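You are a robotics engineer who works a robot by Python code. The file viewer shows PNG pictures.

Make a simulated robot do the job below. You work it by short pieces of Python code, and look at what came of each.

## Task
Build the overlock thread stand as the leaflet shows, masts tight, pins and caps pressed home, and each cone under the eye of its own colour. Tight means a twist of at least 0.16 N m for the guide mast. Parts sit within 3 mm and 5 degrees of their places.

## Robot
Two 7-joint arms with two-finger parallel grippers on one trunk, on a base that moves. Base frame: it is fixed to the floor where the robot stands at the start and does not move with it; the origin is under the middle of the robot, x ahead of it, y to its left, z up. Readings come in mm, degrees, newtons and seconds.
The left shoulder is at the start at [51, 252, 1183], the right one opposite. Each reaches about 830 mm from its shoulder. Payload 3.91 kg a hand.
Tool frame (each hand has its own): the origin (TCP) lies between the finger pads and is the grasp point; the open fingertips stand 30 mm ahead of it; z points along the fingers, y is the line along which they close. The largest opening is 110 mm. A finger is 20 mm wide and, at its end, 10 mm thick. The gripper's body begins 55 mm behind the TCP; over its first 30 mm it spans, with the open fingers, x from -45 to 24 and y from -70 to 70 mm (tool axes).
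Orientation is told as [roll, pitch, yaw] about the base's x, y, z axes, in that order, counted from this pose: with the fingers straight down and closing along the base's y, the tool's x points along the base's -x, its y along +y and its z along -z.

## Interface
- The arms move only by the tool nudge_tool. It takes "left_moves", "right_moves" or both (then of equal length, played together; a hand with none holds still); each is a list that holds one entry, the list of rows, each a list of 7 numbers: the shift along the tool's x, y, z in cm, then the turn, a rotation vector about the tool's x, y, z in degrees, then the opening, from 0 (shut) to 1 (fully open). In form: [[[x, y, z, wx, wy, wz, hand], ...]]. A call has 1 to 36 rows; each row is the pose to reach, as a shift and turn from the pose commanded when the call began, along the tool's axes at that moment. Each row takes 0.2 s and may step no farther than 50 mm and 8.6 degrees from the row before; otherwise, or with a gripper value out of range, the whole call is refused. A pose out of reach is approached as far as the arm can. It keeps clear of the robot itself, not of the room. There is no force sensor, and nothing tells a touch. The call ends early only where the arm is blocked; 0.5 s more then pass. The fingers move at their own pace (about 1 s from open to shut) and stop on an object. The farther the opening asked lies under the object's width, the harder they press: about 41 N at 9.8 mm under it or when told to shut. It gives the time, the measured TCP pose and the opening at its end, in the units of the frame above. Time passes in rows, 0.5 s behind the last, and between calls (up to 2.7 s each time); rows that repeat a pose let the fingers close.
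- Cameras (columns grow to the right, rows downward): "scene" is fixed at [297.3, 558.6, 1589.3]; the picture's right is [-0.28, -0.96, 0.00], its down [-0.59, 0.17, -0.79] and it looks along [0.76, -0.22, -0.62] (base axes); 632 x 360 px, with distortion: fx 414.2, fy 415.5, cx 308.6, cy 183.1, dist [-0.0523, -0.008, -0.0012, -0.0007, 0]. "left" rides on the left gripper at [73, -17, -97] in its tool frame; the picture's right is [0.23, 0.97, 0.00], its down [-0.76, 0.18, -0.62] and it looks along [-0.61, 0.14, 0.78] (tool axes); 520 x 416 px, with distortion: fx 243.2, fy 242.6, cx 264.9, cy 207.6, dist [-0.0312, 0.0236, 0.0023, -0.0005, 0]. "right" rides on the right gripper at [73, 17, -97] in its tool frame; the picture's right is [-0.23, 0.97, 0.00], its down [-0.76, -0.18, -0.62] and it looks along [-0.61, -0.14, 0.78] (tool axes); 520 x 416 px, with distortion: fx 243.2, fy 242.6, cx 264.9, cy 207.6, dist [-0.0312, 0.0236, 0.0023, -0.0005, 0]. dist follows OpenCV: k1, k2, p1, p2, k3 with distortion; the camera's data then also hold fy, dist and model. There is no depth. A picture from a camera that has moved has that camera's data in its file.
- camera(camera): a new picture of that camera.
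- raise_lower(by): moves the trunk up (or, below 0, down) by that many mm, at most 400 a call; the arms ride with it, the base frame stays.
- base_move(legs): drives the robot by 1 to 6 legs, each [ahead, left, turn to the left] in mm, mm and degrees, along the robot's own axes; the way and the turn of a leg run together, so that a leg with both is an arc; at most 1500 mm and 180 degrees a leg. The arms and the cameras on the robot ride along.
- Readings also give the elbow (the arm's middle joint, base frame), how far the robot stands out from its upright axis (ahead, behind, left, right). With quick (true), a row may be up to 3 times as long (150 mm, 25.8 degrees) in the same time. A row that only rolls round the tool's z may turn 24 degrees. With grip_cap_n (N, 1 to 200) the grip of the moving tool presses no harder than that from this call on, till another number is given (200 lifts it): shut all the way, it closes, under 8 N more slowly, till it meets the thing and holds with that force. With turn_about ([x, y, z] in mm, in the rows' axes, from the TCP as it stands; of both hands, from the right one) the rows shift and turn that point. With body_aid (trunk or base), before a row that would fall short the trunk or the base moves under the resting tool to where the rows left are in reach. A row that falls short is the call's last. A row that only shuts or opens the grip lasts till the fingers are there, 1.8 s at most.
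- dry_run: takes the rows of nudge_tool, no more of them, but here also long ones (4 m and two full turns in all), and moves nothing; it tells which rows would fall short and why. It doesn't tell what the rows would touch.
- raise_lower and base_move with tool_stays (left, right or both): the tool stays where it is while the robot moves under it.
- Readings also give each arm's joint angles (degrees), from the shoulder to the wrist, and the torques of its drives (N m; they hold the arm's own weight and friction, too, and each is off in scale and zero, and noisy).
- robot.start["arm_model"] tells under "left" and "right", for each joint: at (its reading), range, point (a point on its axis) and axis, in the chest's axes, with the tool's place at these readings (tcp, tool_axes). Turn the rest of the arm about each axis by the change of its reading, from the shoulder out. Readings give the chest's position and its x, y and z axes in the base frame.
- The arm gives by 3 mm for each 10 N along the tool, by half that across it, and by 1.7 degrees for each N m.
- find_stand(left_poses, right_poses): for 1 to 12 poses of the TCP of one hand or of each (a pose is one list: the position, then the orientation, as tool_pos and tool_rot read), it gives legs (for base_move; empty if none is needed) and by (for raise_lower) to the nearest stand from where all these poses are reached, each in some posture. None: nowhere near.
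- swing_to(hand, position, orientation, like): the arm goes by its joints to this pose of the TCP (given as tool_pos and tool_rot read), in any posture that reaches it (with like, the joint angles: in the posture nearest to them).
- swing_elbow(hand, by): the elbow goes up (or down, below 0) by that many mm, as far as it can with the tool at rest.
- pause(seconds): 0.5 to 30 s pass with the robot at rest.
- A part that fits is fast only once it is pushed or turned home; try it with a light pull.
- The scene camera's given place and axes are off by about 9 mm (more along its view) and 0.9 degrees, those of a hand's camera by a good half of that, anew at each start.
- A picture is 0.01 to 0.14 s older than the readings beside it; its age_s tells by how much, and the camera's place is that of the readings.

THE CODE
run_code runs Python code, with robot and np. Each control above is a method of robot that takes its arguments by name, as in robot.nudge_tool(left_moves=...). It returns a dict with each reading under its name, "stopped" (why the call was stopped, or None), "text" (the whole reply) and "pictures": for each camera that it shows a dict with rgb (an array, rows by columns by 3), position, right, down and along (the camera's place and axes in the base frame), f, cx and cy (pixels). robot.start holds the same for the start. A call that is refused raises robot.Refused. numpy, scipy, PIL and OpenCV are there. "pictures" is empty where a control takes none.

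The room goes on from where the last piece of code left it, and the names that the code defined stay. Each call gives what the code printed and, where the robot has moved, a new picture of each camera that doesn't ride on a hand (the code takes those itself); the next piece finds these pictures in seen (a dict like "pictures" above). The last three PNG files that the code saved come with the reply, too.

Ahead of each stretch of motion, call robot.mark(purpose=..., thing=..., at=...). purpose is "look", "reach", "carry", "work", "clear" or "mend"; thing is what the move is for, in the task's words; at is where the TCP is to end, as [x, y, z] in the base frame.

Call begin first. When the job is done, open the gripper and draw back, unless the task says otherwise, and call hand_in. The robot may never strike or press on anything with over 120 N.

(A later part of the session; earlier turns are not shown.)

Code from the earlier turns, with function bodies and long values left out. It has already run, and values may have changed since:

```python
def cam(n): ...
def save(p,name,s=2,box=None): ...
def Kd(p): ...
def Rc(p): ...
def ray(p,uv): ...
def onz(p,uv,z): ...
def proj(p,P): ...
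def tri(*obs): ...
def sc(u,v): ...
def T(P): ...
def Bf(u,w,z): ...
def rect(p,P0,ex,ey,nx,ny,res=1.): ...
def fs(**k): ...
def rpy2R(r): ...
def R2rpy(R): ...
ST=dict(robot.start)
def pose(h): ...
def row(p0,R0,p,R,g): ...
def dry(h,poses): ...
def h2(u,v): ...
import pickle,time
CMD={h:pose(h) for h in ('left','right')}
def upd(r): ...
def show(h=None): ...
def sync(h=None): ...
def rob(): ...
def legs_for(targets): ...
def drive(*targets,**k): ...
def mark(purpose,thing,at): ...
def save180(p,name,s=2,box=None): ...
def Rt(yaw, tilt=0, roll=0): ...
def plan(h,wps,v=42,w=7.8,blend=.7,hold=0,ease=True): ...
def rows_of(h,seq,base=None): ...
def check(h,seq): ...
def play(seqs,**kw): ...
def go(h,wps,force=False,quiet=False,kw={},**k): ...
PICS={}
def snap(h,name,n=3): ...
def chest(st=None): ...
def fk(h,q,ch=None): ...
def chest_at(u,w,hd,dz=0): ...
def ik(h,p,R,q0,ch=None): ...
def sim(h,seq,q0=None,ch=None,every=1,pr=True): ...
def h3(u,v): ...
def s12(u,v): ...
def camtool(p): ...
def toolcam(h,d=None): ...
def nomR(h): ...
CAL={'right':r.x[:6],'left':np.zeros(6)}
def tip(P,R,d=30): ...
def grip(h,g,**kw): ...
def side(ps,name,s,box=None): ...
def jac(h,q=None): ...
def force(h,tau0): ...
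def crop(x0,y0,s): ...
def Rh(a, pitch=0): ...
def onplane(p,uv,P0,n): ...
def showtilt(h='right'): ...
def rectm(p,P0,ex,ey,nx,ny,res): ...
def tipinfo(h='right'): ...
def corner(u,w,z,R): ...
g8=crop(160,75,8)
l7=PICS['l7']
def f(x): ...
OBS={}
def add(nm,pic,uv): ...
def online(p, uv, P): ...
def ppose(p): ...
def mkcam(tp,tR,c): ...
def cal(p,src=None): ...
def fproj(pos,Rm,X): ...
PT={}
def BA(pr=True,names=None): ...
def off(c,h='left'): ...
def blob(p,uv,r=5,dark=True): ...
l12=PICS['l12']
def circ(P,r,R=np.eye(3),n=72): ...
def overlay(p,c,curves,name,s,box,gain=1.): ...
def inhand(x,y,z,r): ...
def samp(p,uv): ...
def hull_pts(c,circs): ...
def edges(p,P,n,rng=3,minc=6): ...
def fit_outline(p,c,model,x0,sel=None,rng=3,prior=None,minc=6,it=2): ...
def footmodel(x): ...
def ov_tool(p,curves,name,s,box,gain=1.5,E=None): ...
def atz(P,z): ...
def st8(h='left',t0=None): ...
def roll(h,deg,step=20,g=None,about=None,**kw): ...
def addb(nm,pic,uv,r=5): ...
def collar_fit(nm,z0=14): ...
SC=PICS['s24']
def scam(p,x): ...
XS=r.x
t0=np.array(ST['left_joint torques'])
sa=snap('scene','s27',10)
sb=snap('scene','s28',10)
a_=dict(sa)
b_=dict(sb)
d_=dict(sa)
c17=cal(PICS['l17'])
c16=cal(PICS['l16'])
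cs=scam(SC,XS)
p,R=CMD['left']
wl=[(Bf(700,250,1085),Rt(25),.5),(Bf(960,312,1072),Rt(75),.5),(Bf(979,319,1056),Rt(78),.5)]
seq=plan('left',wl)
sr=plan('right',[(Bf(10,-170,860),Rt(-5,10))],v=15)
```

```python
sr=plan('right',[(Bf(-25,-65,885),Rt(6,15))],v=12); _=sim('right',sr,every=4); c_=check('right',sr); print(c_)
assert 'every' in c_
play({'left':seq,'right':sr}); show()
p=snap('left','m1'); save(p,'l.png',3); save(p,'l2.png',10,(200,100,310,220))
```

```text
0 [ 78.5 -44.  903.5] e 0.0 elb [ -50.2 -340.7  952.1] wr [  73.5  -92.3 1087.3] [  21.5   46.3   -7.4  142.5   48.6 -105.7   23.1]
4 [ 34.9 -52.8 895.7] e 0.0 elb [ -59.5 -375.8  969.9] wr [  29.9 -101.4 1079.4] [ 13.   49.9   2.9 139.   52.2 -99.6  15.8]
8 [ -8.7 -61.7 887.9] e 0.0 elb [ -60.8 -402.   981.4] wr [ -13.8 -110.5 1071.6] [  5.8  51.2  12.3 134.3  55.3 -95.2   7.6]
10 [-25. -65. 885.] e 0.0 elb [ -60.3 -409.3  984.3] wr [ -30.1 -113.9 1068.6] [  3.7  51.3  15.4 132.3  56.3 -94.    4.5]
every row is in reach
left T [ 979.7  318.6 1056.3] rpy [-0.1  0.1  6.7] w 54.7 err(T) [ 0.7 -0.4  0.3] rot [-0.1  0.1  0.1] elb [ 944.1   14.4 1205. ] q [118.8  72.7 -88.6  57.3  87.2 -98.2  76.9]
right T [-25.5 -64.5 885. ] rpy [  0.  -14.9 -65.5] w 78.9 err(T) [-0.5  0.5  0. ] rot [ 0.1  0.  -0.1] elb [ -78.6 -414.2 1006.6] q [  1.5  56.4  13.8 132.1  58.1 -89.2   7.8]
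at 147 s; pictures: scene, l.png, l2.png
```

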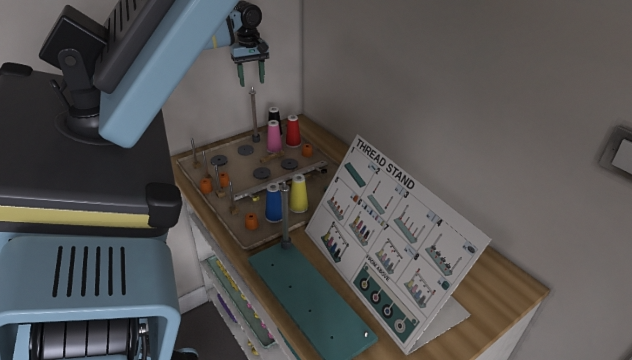

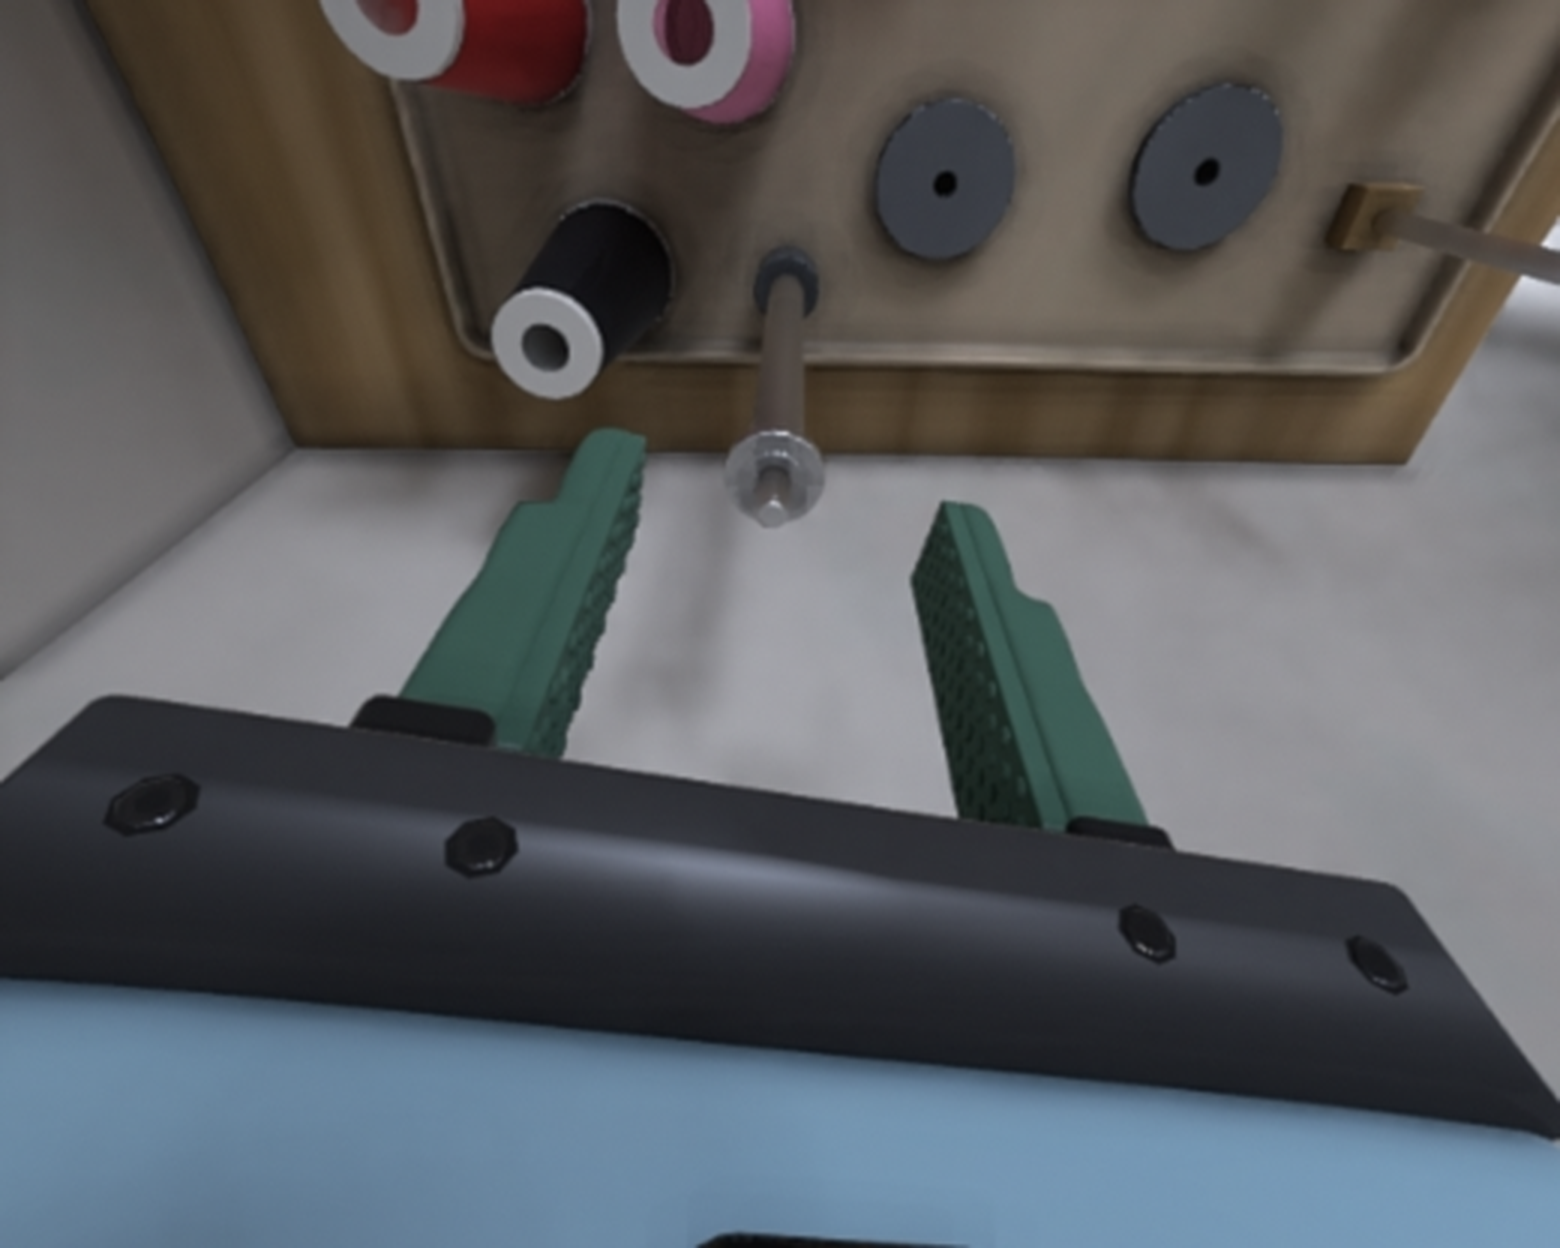

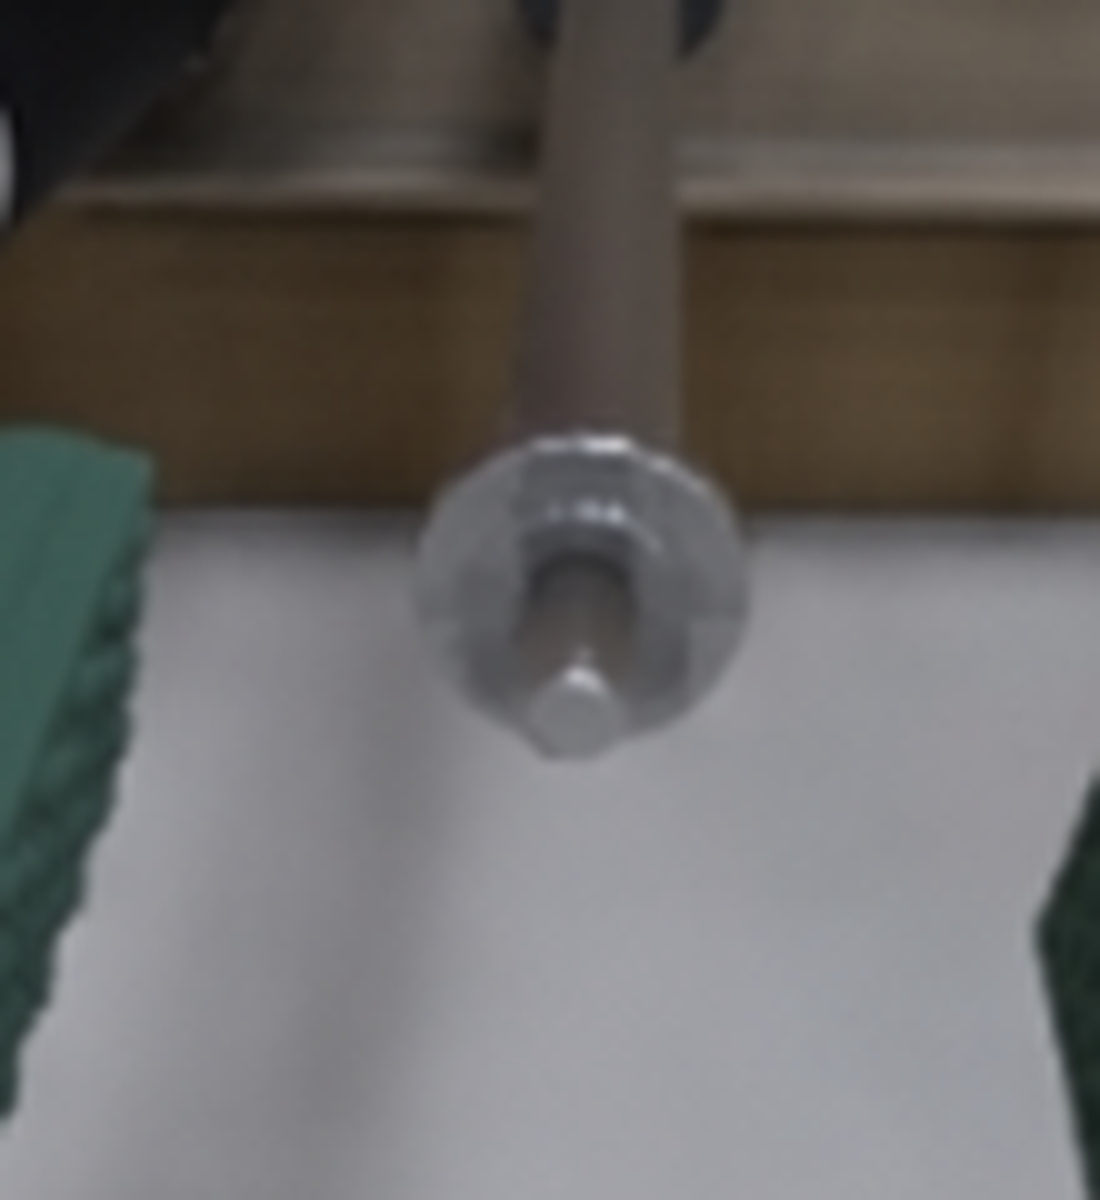

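```python
def autoadd(pics,pts,rmm=3.2,tol=2.2):
    n=0
    for k in pics:
        p=PICS[k]; c=cal(p)
        for nm in pts:
            if k in OBS.get(nm,{}): continue
            X=(PT[nm]-c['position'])@Rc(c)
            if X[2]<30 or abs(X[0]/X[2])>1.1 or abs(X[1]/X[2])>.9: continue
            uv=proj(c,PT[nm])[0]; rp=np.max(np.linalg.norm(proj(c,circ(PT[nm],rmm))-uv,axis=1)); r=int(np.ceil(rp+2.5))
            if not(r<uv[0]<519-r and r<uv[1]<min(245+(uv[0]-30)*.14,415-r)-r-8): continue
            b=np.array(blob(p,uv,r)); t=np.linspace(0,6.283,17)[:-1]; ring=samp(p,b+r*np.stack([np.cos(t),np.sin(t)],1)); cen=samp(p,b)[0]
            if np.isfinite(b).all() and np.linalg.norm(b-uv)<tol and cen.mean()<.6*ring.mean() and ring.std(0).mean()<.12*ring.mean(): add(nm,k,b); n+=1
    return n
m1=PICS['m1']
addb('disc4','m1',h3(945,183),7); addb('disc3','m1',h3(1206,171),7)
print(autoadd([k for k in PICS if k[0]=='l' and k not in('l2','l3','l4','l5','l6','l15','l16','l17')],['h1','h2','h3','h4']))
tc=toolcam('left',CAL['left'])
for k in ('l27','l28_0','l28_2','l26_2'):
    x,e,n=collar_fit(k,11)
    if e<.3: add('collarT',k,proj(tc,[x[0],x[1],11])[0]); print(k,x,e,n)
t_=time.time(); BA(names=['h1','h2','h3','h4','studL','disc1','disc2','disc3','disc4','collar2','collarT','blue','hold1','pin4']); print(time.time()-t_)
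c=cal(m1); f10=crop(200,100,10)
for z in (991,992.5,994): print('collar',T(onz(c,f10(581,597),z)))
x,e,E=fit_outline(m1,c,lambda x:[circ(Bf(x[0],x[1],802),13.5),circ(Bf(x[0],x[1],828),13.5)],[990,321],sel=lambda P,n:n[:,1]<.45); print('foot',x,e,len(E))
print('black',T(onz(c,h3(546,347),909)),'pink',T(onz(c,h3(684,24),909)),'pin1',T(onz(c,h3(1390,220),812)),'table',T(onz(c,h3(1405,463),799)),T(onz(c,h3(297,447),799)))
```

```text
40
l27 [-1.7  0.6] 0.11322891679861262 43
l28_0 [-0.4  0.3] 0.175348538544153 36
l26_2 [-0.7  0.1] 0.17790927152920286 40
cal [-2.88  3.65  4.19  0.25 -0.24  0.23  9.23  0.88 -0.16] sd [0.43 0.22 0.86 0.05 0.09 0.09 0.14 0.21 0.7 ] rms 0.53
blue [607.1 170.  908.3] sd [0.4 0.4 1.2] [0.5, 0.3, 0.3, 0.4]
disc1 [800.  238.1 811.8] sd [1.8 0.6 2.2] [0.4, 0.1, 0.4, 0.7]
pin4 [687.6  82.2 911.4] sd [0.6 0.6 1.2] [0.0, 0.1, 0.1]
hold1 [609.9  98.6 837.1] sd [0.5 0.5 1.3] [0.2, 0.0, 0.3]
disc2 [793.  339.  811.5] sd [1.8 0.6 1.9] [0.0, 0.2, 0.1, 0.1]
disc3 [943.5 155.3 811. ] sd [0.9 0.9 1.7] [0.3, 0.3, 0.0]
disc4 [949.9 258.8 811. ] sd [0.9 0.8 2. ] [0.3, 0.2]
collar2 [569.6 323.5 991.2] sd [0.7 0.4 1.4] [0.2, 0.4, 0.1]
h1 [206.2  66.3 818.7] sd [1.3 0.5 1.6] [0.2, 0.0, 0.0, 0.1, 0.1, 0.1, 0.0, 0.2]
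h2 [285.3  66.3 818.3] sd [0.9 0.4 1.4] [0.1, 0.2, 0.0, 0.0, 0.1, 0.2, 0.0, 0.1, 0.1]
h3 [364.9  66.1 818.1] sd [0.5 0.3 1.3] [0.1, 0.1, 0.1, 0.1, 0.1, 0.1, 0.0, 0.1, 0.0, 0.1, 0.2, 0.1, 0.2, 0.1]
h4 [444.5  66.1 817.6] sd [0.3 0.3 1.3] [0.1, 0.2, 0.1, 0.1, 0.1, 0.1, 0.1, 0.1, 0.0, 0.1, 0.1, 0.2, 0.1, 0.1, 0.1, 0.0, 0.1, 0.1, 0.1, 0.1, 0.2, 0.2]
studL [481.3 128.2 825.6] sd [0.6 0.5 3.1] [0.1, 0.1]
collarT [ 480.5  128.  1008.3] sd [0.4 0.4 1. ] [0.2, 0.2, 0.0]
4.916998386383057
collar [990.5 322.6 991. ]
collar [989.8 322.6 992.5]
collar [989.  322.5 994. ]
foot [988.9 322.6] 0.12311710052106085 54
black [986.5 399.4 909. ] pink [903.5 347.9 909. ] pin1 [959.2  74.5 812. ] table [1072.8   -2.6  799. ] [1075.4  577.2  799. ]
at 147 s; pictures: none, as the robot has not moved
```

```python
Rg=Rt(78); Pg=Bf(989.2,322.6,1006.5)+off(c)
mark('reach','second guide mast',Pg)
go('left',[(Pg+[0,0,36],Rg,.45,14),(Pg,Rg,.36,18)],blend=.3,quiet=True); st8()
grip('left',0,grip_cap_n=200)
p=snap('left','m2'); print(collar_fit('m2',13.8))
studR=onz(cal(l7),h3(176,341),828.5); print(T(studR), T(PT['h1']+(PT['h4']-PT['h1'])*0))
wl=[(Pg+[0,0,45],Rg,0,22),(Bf(960,290,1125),Rg),(Bf(880,230,1145),Rg),(Bf(640,90,1145),Rg),(Bf(470,50,1130),Rg),(Bf(330,80,1075),Rg),(Bf(193,131,1056),Rg)]
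seq=plan('left',wl,v=38,blend=.7); _=sim('left',seq,every=3); print(check('left',seq))
```

```text
T [ 988.9  321.9 1007.6] err [-0.1 -0.7  1.4] rot [0.  0.  0.1] fk [-1.2 -1.7 -0.5] w 40.0 tau [12.83, -0.84, 6.65, 0.03, 0.12, -0.05, 0.1] F  q7 75.3
left T [ 989.   321.8 1007.5] rpy [0.  0.  6.7] w 22.8 err(T) [ 0.  -0.8  1.3] rot [0.  0.  0.1] elb [ 944.9   15.5 1190.6] q [116.6  73.  -94.8  55.9  91.2 -90.7  75.3]
(array([-1.6,  0.1]), 0.15479320088153273, 40)
[170.1 128.4 828.5] [206.2  66.3 818.7]
0 [ 988.9  322.5 1017.1] e 0.0 elb [ 941.2   17.9 1194.5] wr [ 988.9  322.5 1207.1] [117.9  72.4 -94.5  54.7  90.7 -92.3  74.7]
3 [ 969.8  301.5 1097. ] e 0.0 elb [ 950.8    2.4 1213.5] wr [ 969.8  301.5 1287. ] [ 127.5   75.   -91.6   63.    87.4 -104.1   80.1]
6 [ 895.4  242.1 1140.4] e 0.0 elb [ 971.5  -32.3 1211.4] wr [ 895.5  242.1 1330.4] [ 132.5   81.7  -88.2   88.2   92.5 -112.5   99.5]
9 [ 799.5  183.  1145. ] e 0.0 elb [ 974.7  -38.8 1211.2] wr [ 799.5  183.  1335. ] [ 133.8   82.9  -86.7  110.2  101.9 -112.6  122.3]
12 [ 701.6  126.  1145. ] e 0.0 elb [ 957.   -10.1 1227.7] wr [ 701.6  126.  1335. ] [ 135.2   76.4  -85.6  125.8  111.2 -108.4  145.5]
15 [ 599.3   80.6 1141.4] e 0.0 elb [ 898.8   51.  1263.3] wr [ 599.3   80.6 1331.3] [ 136.2   60.7  -85.6  132.8  116.6 -100.3  167.5]
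18 [ 489.7   56.1 1130.8] e 0.0 elb [ 790.6   52.6 1389. ] wr [ 489.7   56.1 1320.8] [ 160.    35.5 -113.7  128.5  125.4  -73.9  172. ]
21 [ 385.    68.2 1096.6] e 0.0 elb [ 669.2   64.5 1406.7] wr [ 385.    68.3 1286.6] [ 157.    14.3 -118.1  114.4  128.2  -63.6  172. ]
24 [ 280.7   98.4 1068.2] e 0.0 elb [ 569.2   75.7 1365.3] wr [ 280.7   98.4 1258.2] [ 147.4   -1.9 -117.5   91.4  128.9  -66.1  168.1]
27 [ 193.  131. 1056.] e 0.0 elb [ 487.1   62.3 1309.2] wr [ 193.  131. 1246.] [ 138.1  -16.6 -117.5   62.3  130.2  -74.5  159.2]
left hand would fall short: row 27 (row 27: the arm would meet the robot's body; short by 17.0 mm and 0.0 degrees; another posture of the arm reaches the last pose; with body_aid the robot looks for a place from which the rows are in reach)
at 150 s; pictures: scene
```

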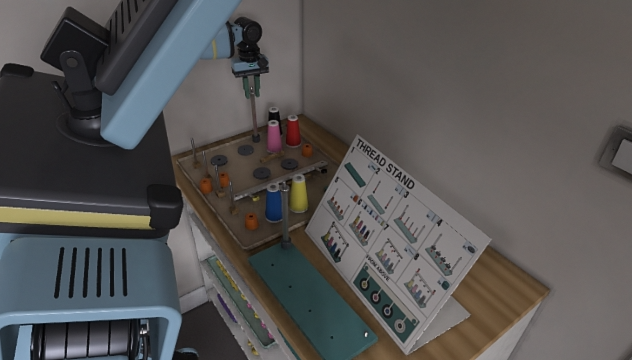

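```python
mark('carry','second guide mast',Bf(169,129,1025))
go('left',[(Pg+[0,0,50],Rg,0,22),(Bf(972,300,1140),Rg)],v=34)
drive((465,-325,-96))
p0,R0=CMD['left']
wl=[(Bf(690,245,1140),Rt(55)),(Bf(500,205,1140),Rt(45)),(Bf(330,170,1105),Rt(55)),(Bf(194,133,1056),Rt(72))]
seq=plan('left',wl,v=38,blend=.9); _=sim('left',seq,every=3); print(check('left',seq+[(Bf(169,129,1018),Rt(72),0)]))
```

```text
6 rows
left T [ 971.2  298.4 1142.3] rpy [0.  0.1 6.7] w 22.8 err(T) [-0.8 -1.6  2.3] rot [-0.   0.1  0.1] elb [ 948.2   11.4 1226. ] q [ 130.1   72.8  -86.7   59.9   84.  -110.7   78.6]
legs [[-36.1  11.  -10.2]]
robot [ 465.7 -328.2] heading -96.3 chest [ 452.9 -297.6 1191. ] pitch -2.3 out [501.0, 280.0, 705.0, 614.0] travel [-443.0, 71.0] t 152.6
left T [ 879.5  353.4 1141.8] rpy [ 0.   0.  -3.7] w 22.8 err(T) [0. 0. 0.] rot [0. 0. 0.] elb [ 905.9   65.9 1225.6] q [ 130.1   72.8  -86.7   59.9   84.  -110.7   78.6]
right T [ -35.5 -183.4  883.6] rpy [  0.  -14.9 -75.8] w 78.9 err(T) [0. 0. 0.] rot [0. 0. 0.] elb [ -25.8 -534.5 1008.1] q [  1.3  56.5  14.5 132.4  58.4 -89.4   7.8]
0 [ 863.5  344.2 1141.6] e 0.0 elb [ 909.    58.9 1223.1] wr [ 863.5  344.2 1331.6] [ 129.9   73.9  -86.4   64.9   85.5 -111.1   81.6]
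3 [ 767.3  289.2 1140.7] e 0.0 elb [ 921.1   47.2 1216.8] wr [ 767.3  289.2 1330.7] [ 128.9   77.   -85.4   89.8   94.  -111.4   98.6]
6 [ 668.1  242.1 1140. ] e 0.0 elb [ 899.7   67.7 1224.4] wr [ 668.1  242.1 1330. ] [ 128.4   71.8  -84.8  103.9  100.6 -109.1  112.8]
9 [ 560.3  217.7 1139.9] e 0.0 elb [ 836.   111.3 1241.1] wr [ 560.3  217.7 1329.9] [ 127.6   58.2  -84.8  105.8  103.5 -105.5  122.8]
12 [ 452.7  195.3 1130. ] e 0.0 elb [ 749.2  142.9 1252.4] wr [ 452.7  195.3 1320. ] [ 126.2   42.2  -85.8  101.3  103.5 -101.4  133.5]
15 [ 346.7  173.  1107.5] e 0.0 elb [ 651.2  150.8 1252.7] wr [ 346.6  173.  1297.5] [124.2  25.4 -87.8  91.1 101.5 -97.2 145.8]
18 [ 244.5  146.7 1074.2] e 0.0 elb [ 551.8  130.4 1240.9] wr [ 244.5  146.8 1264.2] [121.6   8.1 -90.4  75.6  99.3 -93.4 158.2]
20 [ 194.  133. 1056.] e 0.0 elb [ 501.1  106.7 1231. ] wr [ 194.  133. 1246.] [120.1  -1.5 -91.6  64.3  98.3 -92.  162.6]
every row is in reach
at 153 s; pictures: scene
```

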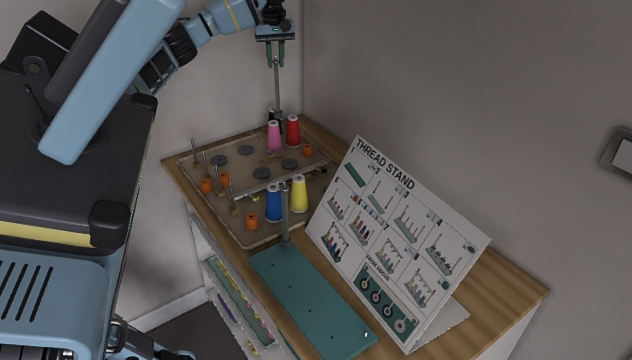

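```python
play({'left':seq}); show('left')
p=snap('left','m3'); save(p,'l.png',2); save(p,'l2.png',10,(215,20,315,130))
```

```text
left T [ 194.2  132.5 1055.2] rpy [-0.2 -0.2  0.5] w 22.8 err(T) [ 0.2 -0.5 -0.8] rot [-0.2 -0.2 -0.1] elb [ 503.6  106.2 1231.1] q [118.7  -1.3 -90.6  64.8  96.9 -92.4 162.9]
at 158 s; pictures: scene, l.png, l2.png
```

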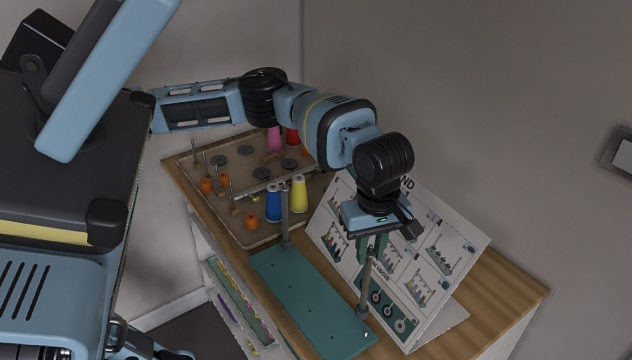

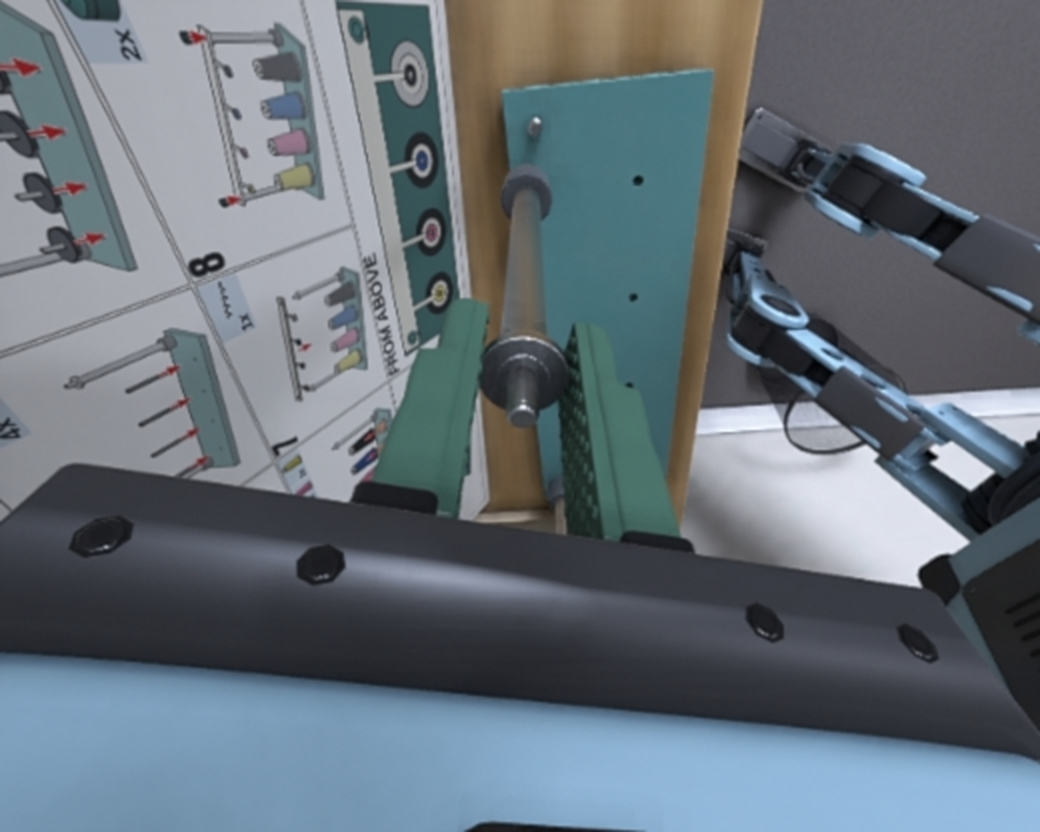

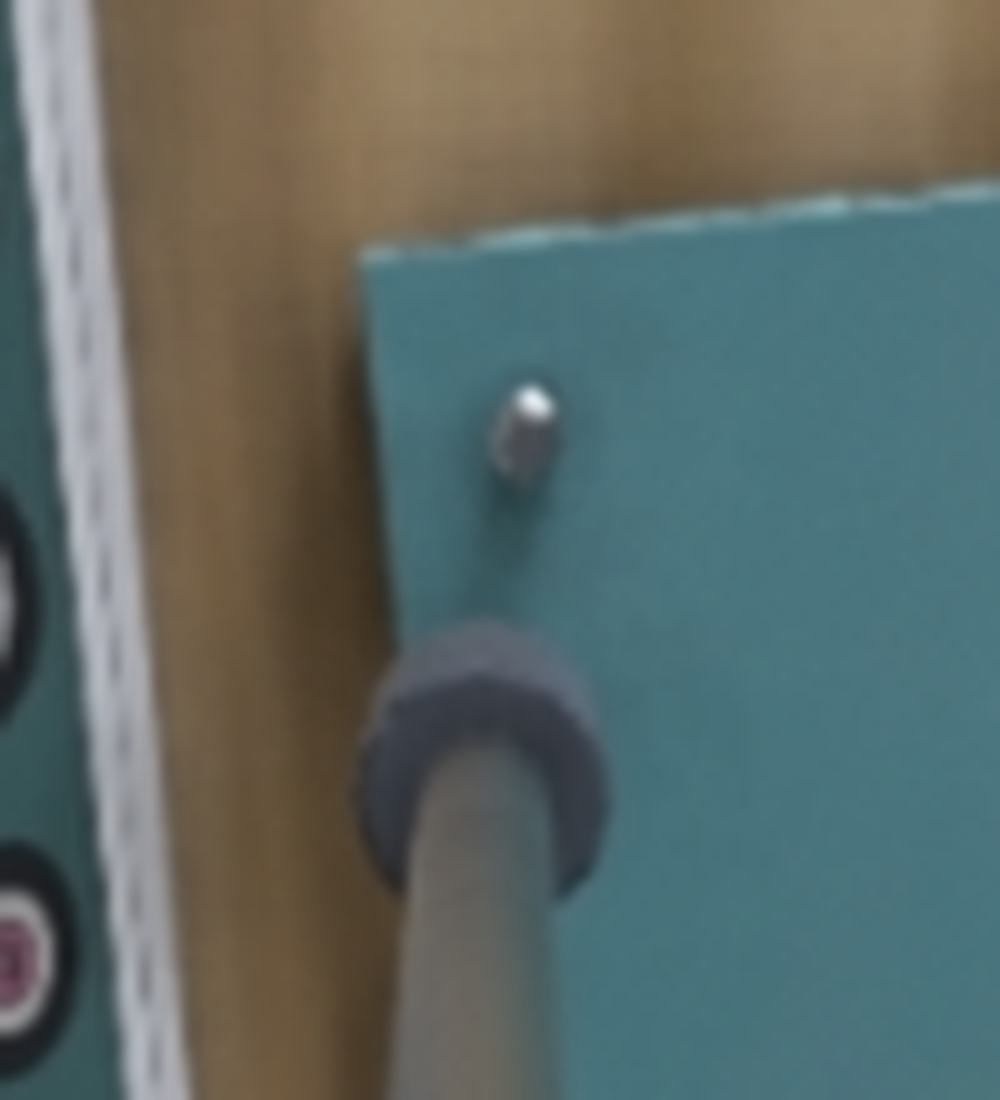

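```python
m3=PICS['m3']; c=cal(m3); tc=toolcam('left',CAL['left']); f10=crop(215,20,10)
xf,e,E=fit_outline(m3,tc,footmodel,[0,-.5,13.5],sel=lambda P,n:n[:,1]<.45); xc=collar_fit('m3',13.8)[0]
st=onz(c,f10(524,448),828.5); stt=c['tR'].T@(st-c['tp']); print('foot',xf,e,'collar',xc,'stud',T(st),stt)
print('l12 again',fit_outline(l12,tc,footmodel,[2,.5,13.7],sel=lambda P,n:n[:,1]<.45)[0],collar_fit('l12',13.8)[0])
print('holes',T(onz(c,blob(m3,h2(638,180),6),818)),T(onz(c,blob(m3,h2(633,297),5),818)))
d=c['tR']@np.array([stt[0]-xf[0],stt[1]-xf[1],0]); d[2]=0
Pm=CMD['left'][0]+d; Rg=CMD['left'][1]; print(T(Pm))
go('left',[(atz(Pm,1046),Rg,0,14),(atz(Pm,1036),Rg,0,7),(atz(Pm,1030),Rg,0,4)],blend=.3,quiet=True); st8(); t0=np.array(ST['left_joint torques'])
mark('work','second guide mast',atz(Pm,1020))
go('left',[(atz(Pm,1023.5),Rg,0,3.5)],quiet=True); st8(t0=t0)
p=snap('left','m4'); print(fit_outline(p,tc,footmodel,[0,-.5,13.5],sel=lambda P,n:n[:,1]<.45)[0]); side([m3,p],'l.png',8,(215,30,315,130))
```

```text
foot [-0.5 -1.4 13.4] 0.13058254994397556 collar [-1.9  0.3] stud [168.1 128.1 828.5] [ 26.9  -3.  226.7]
l12 again [ 2.7  0.5 13.5] [1.7 0.1]
holes [203.3  65.9 818. ] [283.2  65.9 818. ]
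[ 167.5  126.  1056. ]
T [ 168.4  125.  1028.7] err [ 0.9 -1.  -1.3] rot [-0.3 -0.2 -0.1] fk [ 0.9 -1.3 -0. ] w 22.8 tau [21.63, 1.46, 7.17, -0.59, 0.07, -0.04, 0.06] F  q7 161.1
T [ 167.9  126.9 1025.1] err [0.4 0.9 1.6] rot [-0.2 -0.2 -0. ] fk [ 0.6 -0.7  1.8] w 22.8 tau [19.89, -0.03, 6.39, 0.47, 0.55, -0.18, 0.04] F [ 0.6 -2.7 -3. ] q7 160.9
[-0.8 -0.2 13.5]
at 160 s; pictures: scene, l.png
```

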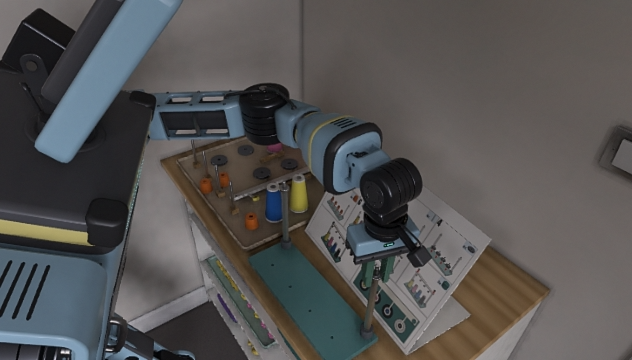

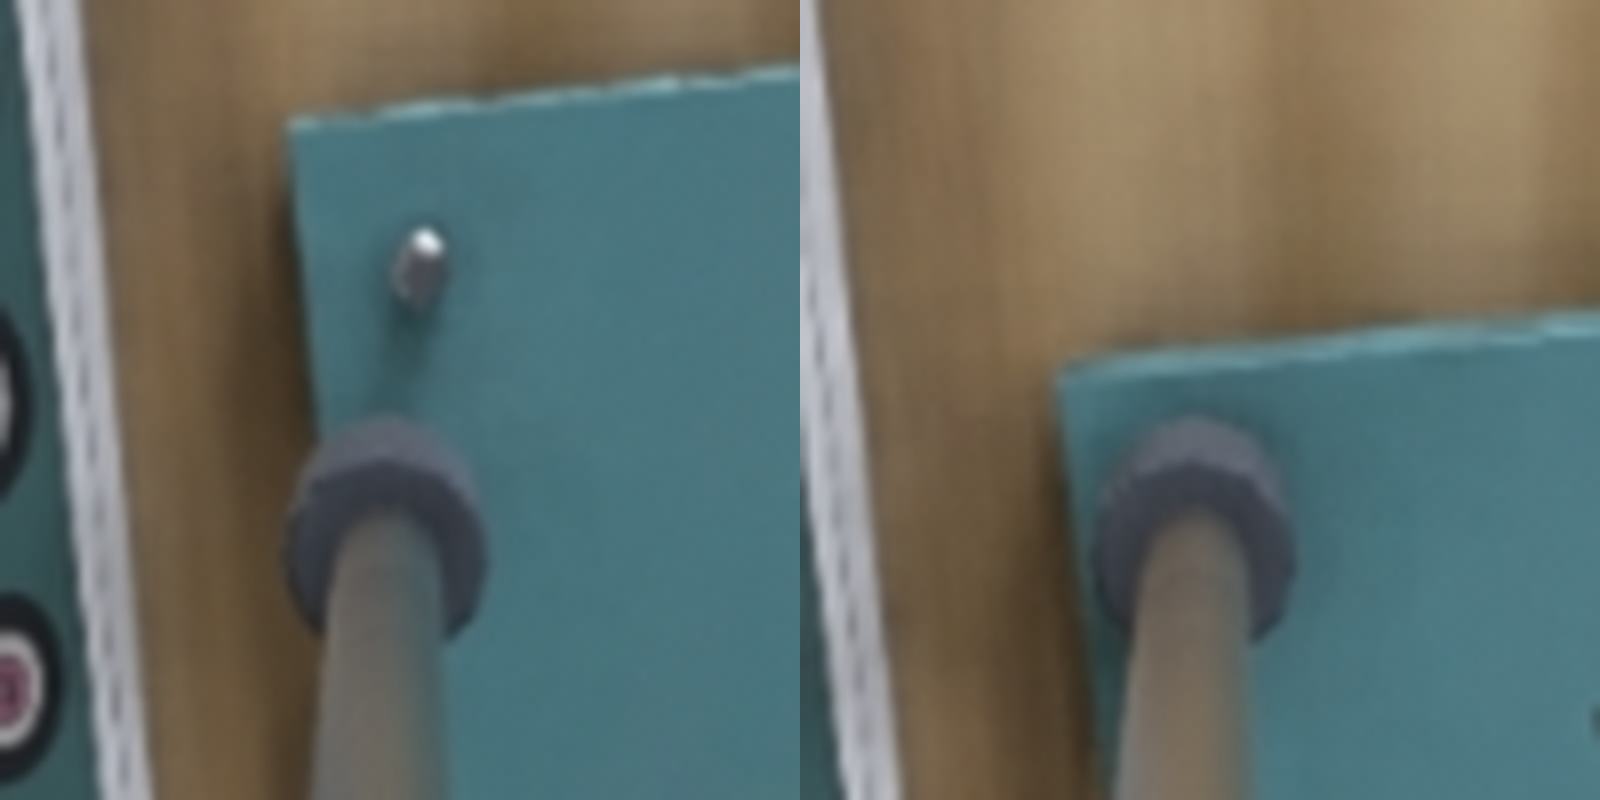

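```python
play({'left':[(Bf(167.8,127.2,1023),Rg,0)]})
roll('left',325,step=22,about=[-1.0,0,0]); st8(t0=t0)
A1=Bf(168.6,127.7,0); zc=1023.3
def restroke(A,z,back):
    p,R=CMD['left']; play({'left':[(atz(A,z),R,0),(atz(A,z),R,.31)]})
    roll('left',-back,step=23.5); p,R=CMD['left']; t0=np.array(ST['left_joint torques'])
    play({'left':[(p,R,0)]}); return t0
for k in range(2):
    t0=restroke(A1,zc-1.4*k,330); p,R=CMD['left']
    roll('left',330,step=22); st8(t0=t0)
p=snap('left','m5'); save(p,'l.png',2)
```

```text
T [ 167.8  126.8 1024.6] err [ 0.  -1.   1.6] rot [ 0.  -0.2 -0. ] fk [ 0.7 -1.4  1.7] w 22.8 tau [19.86, -0.18, 6.73, 0.36, 0.16, 0.14, 0.1] F [-1.2 -1.1 -3.3] q7 -164.1
T [ 168.9  127.3 1022.4] err [ 0.3 -0.4 -0.9] rot [-0.1 -0.1 -0.2] fk [ 1.1 -1.4 -0.6] w 22.8 tau [21.07, 1.92, 6.75, -0.35, -0.04, -0.19, 0.1] F [ 0.7  0.1 -1.1] q7 -163.9
T [ 167.9  127.3 1019.5] err [-0.7 -0.4 -2.4] rot [-0.1 -0.1 -0.2] fk [ 1.   0.1 -0.9] w 22.7 tau [23.27, 1.19, 7.86, -0.09, -0.17, 0.02, 0.05] F [-0.1  0.2  3.2] q7 -163.9
at 180 s; pictures: scene, l.png
```

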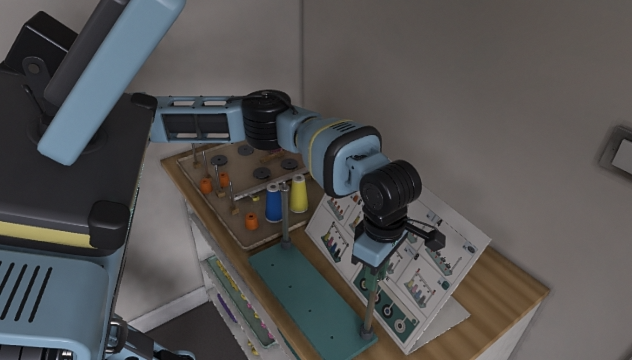

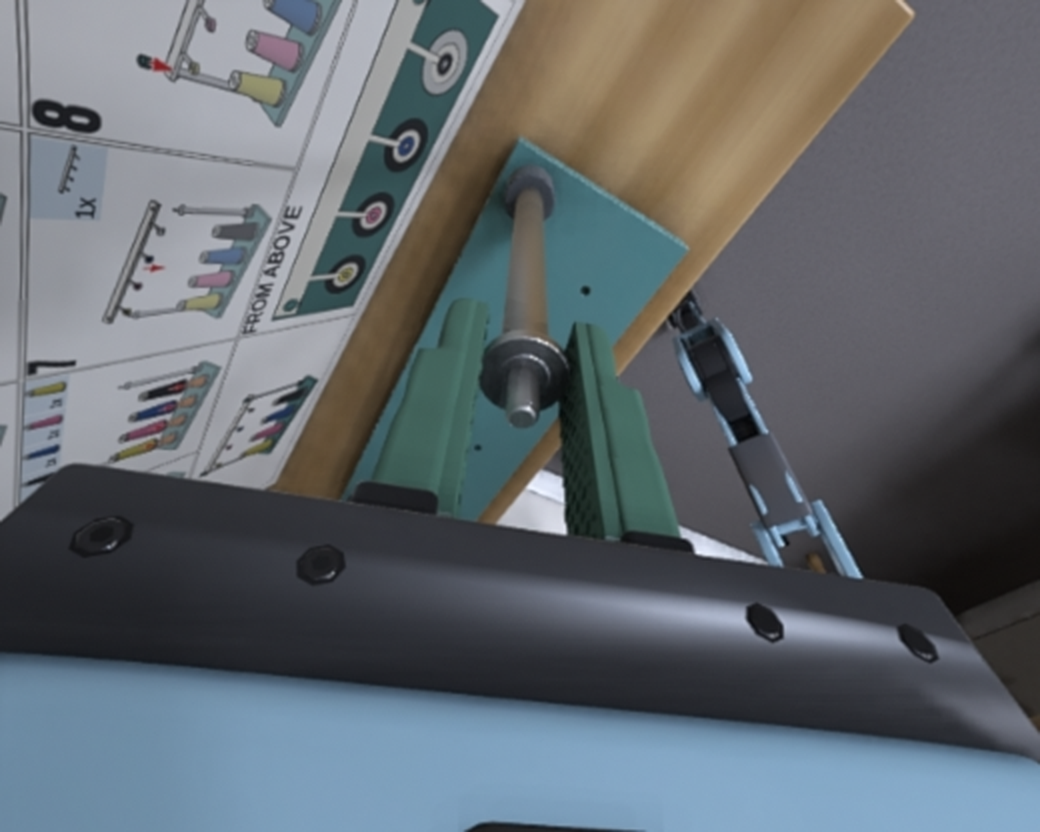

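```python
t0=restroke(A1,1019.8,330); roll('left',330,step=22); st8(t0=t0)
if ST['left_joint torques'][6]>-.22:
    t0=restroke(A1,1018.8,300); st8()
    for dg in (130,60,55,55):
        roll('left',dg,step=20); st8(t0=t0)
        if ST['left_joint torques'][6]<-.22: break
p=snap('left','m6'); save(p,'l.png',2)
```

```text
T [ 168.5  127.9 1019. ] err [-0.1  0.2 -0.8] rot [-0.2 -0.1 -0.2] fk [-0.6 -0.8 -0.9] w 22.9 tau [23.22, 1.31, 8.48, 0.61, -0.05, 0.02, 0.06] F [-0.3 -0.4  4.3] q7 -163.8
T [ 169.1  127.8 1019.3] err [0.5 0.1 0.5] rot [ 0.  -0.1 -0.1] fk [-0.3  0.3  0.4] w 22.7 tau [21.17, 1.09, 7.03, -0.48, 0.15, -0.04, 0.04] F  q7 136.0
T [ 169.5  127.8 1018.9] err [0.9 0.1 0.1] rot [0.1 0.  0.5] fk [-0.3 -0.  -0.6] w 22.9 tau [21.69, 1.29, 6.33, -0.09, -0.25, -0.24, -0.1] F [0.6 1.1 0.3] q7 6.7
T [ 169.1  127.8 1018.9] err [0.5 0.1 0.1] rot [0.3 0.1 0.5] fk [-0.5  0.4 -0. ] w 22.9 tau [21.29, 0.95, 6.81, 0.02, -0.23, -0.13, -0.25] F [-0.   0.9 -0.1] q7 -53.3
at 196 s; pictures: scene, l.png
```

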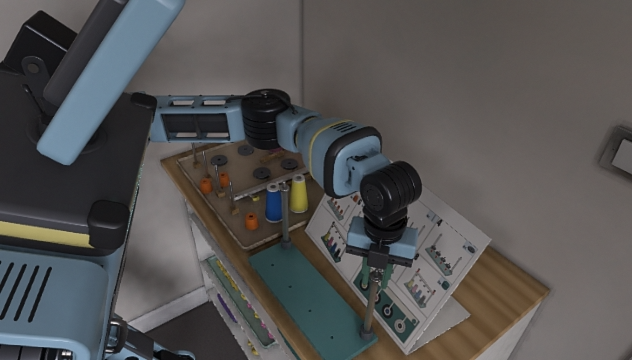

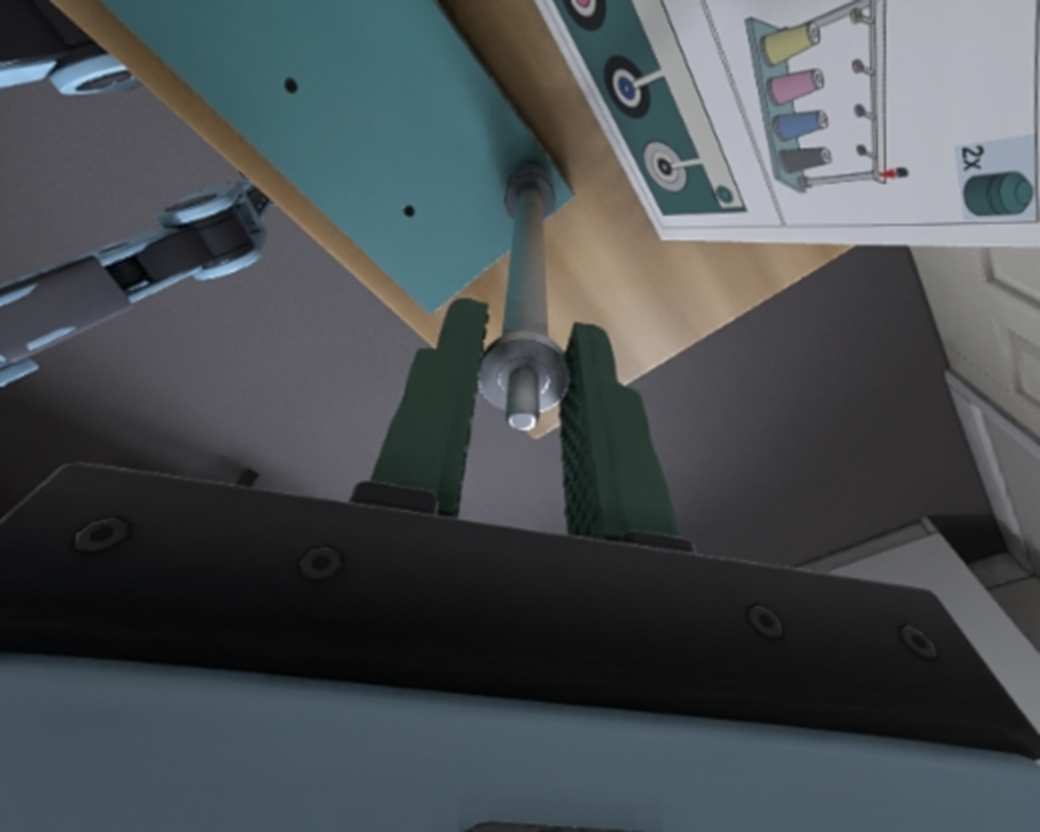

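```python
p,R=CMD['left']
mark('clear','second guide mast',atz(p,1080))
play({'left':[(p,R,.36),(p+[0,0,22],R,.4),(p+[0,0,48],R,.4),(p+[0,0,61],R,.4)]})
roll('left',-117,step=23.5)
mark('reach','pin',Bf(688,80,897))
drive((406,-369,-91.4))
R15=Rt(0,15)
wl=[(Bf(400,45,1075),Rt(-12,8),.4),(Bf(600,45,1020),Rt(0,15),.4),(Bf(688,70,965),R15,.4)]
seq=plan('left',wl,blend=1); _=sim('left',seq,every=3); print(check('left',seq))
```

```text
legs [[-14.6 -70.8   5. ]]
robot [ 404.8 -368.3] heading -91.2 chest [ 395.1 -337.2 1193.9] pitch -0.5 out [585.0, 280.0, 313.0, 614.0] travel [-444.0, 70.0] t 200.4
left T [ 148.1  110.9 1079.5] rpy [  0.1  -0.2 -92.3] w 43.7 err(T) [0. 0. 0.] rot [0. 0. 0.] elb [ 449.4   40.3 1236.9] q [120.5  -7.4 -88.3  55.5  96.8 -95.5  62.2]
right T [ -81.1 -181.   884.4] rpy [  0.  -14.9 -70.9] w 78.9 err(T) [0. 0. 0.] rot [0. 0. 0.] elb [-102.9 -532.5 1008. ] q [  1.3  56.4  14.2 132.3  58.2 -89.3   7.7]
0 [ 167.9  105.7 1079.1] e 0.0 elb [ 472.1   57.7 1238.6] wr [ 168.4  103.  1269.1] [120.4  -2.7 -88.3  64.1  96.6 -94.8  66.8]
3 [ 287.    74.6 1077. ] e 0.0 elb [ 596.4   93.6 1243.2] wr [ 290.5   60.  1266.4] [121.4  19.6 -88.  101.1  95.7 -93.2  85.5]
6 [ 406.1   48.5 1069.9] e 0.0 elb [ 712.8   83.9 1239.7] wr [ 411.1   21.7 1257.9] [122.4  39.7 -87.9 126.6  93.9 -93.1  95.4]
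9 [ 524.8   45.1 1040.5] e 0.0 elb [ 835.1   24.7 1214. ] wr [ 527.4    4.6 1226.1] [120.6  63.6 -90.4 142.9  86.3 -92.6  94.3]
12 [636.8  56.3 996. ] e 11.7 elb [ 926.2  -87.8 1187.6] wr [ 637.6   21.3 1180.3] [ 127.2   88.9 -107.3  144.    75.6  -85.2   75.4]
14 [688.  70. 965.] e 0.0 elb [ 947.4 -144.8 1170.7] wr [ 688.    20.8 1148.5] [ 123.9   99.6 -110.3  142.2   68.8  -80.    64.6]
left hand would fall short: row 11, 12, 13, 14, 15 (row 11: joint 4 at its end (1 is at the shoulder); short by 25.0 mm and 2.0 degrees; another posture of the arm reaches the last pose; with body_aid the robot looks for a place from which the rows are in reach)
at 200 s; pictures: scene
```

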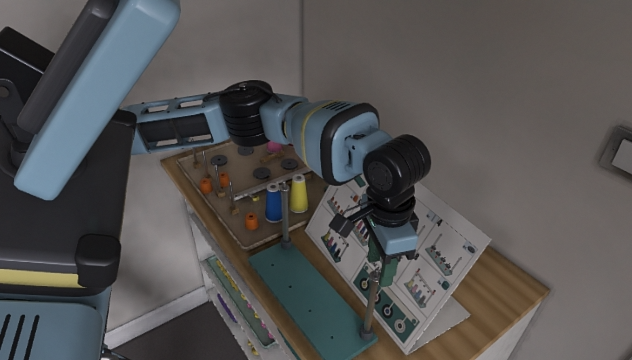

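```python
drive((405,-423,-91.2))
wl=[(Bf(400,45,1075),Rt(-12,8),.4),(Bf(600,50,1020),Rt(0,15),.4),(Bf(688,72,965),R15,.4)]
seq=plan('left',wl,blend=1); _=sim('left',seq,every=3); c_=check('left',seq); print(c_)
assert 'every' in c_
play({'left':seq}); show('left')
p=snap('left','p1'); save(p,'l.png',3)
```

```text
legs [[-51.5 -18.4   0. ]]
robot [ 402.6 -420.9] heading -91.0 chest [ 395.3 -391.2 1192. ] pitch -0.4 out [586.0, 280.0, 314.0, 613.0] travel [-444.0, 70.0] t 201.9
left T [ 149.1   57.9 1079.4] rpy [  0.1  -0.2 -92.3] w 43.7 err(T) [0. 0. 0.] rot [0. 0. 0.] elb [ 450.2  -11.1 1238.2] q [120.5  -7.4 -88.3  55.5  96.8 -95.5  62.2]
right T [ -83.  -235.3  884.4] rpy [  0.  -14.8 -70.9] w 78.9 err(T) [0. 0. 0.] rot [0. 0. 0.] elb [-103.1 -587.2 1007.9] q [  1.3  56.4  14.3 132.3  58.2 -89.3   7.7]
0 [ 169.3   56.8 1079. ] e 0.0 elb [ 472.6    3.7 1237.2] wr [ 169.8   54.1 1269. ] [120.6  -2.7 -88.3  63.1  96.6 -95.   65.8]
3 [ 290.1   50.6 1076.9] e 0.0 elb [ 601.1   40.2 1239.9] wr [ 293.7   35.9 1266.3] [121.3  20.4 -88.3  96.4  95.1 -93.4  80.1]
6 [ 410.2   46.2 1069.1] e 0.0 elb [ 722.7   27.8 1233. ] wr [ 415.2   18.9 1257.1] [121.8  41.5 -88.7 118.4  92.2 -93.   85.6]
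9 [ 527.2   48.3 1039.8] e 0.0 elb [ 835.7  -29.3 1209.4] wr [ 529.8    7.5 1225.4] [119.9  63.7 -91.  132.4  84.7 -91.2  83.9]
12 [637.4  60.  995.6] e 0.0 elb [ 915.9 -121.9 1185.8] wr [ 637.5   11.2 1179.2] [115.5  85.  -95.2 135.3  75.2 -83.8  70.8]
14 [688.  72. 965.] e 0.0 elb [ 934.6 -159.9 1180.4] wr [ 688.    22.8 1148.5] [112.5  92.3 -98.3 131.3  71.9 -77.   61.2]
every row is in reach
left T [688.3  73.9 964. ] rpy [ -0.3 -15.1 -71.3] w 43.7 err(T) [ 0.3  1.9 -1. ] rot [-0.2  0.2  0. ] elb [ 932.9 -161.6 1182.9] q [107.9  92.2 -94.4 130.9  71.8 -76.1  61. ]
at 205 s; pictures: scene, l.png
```

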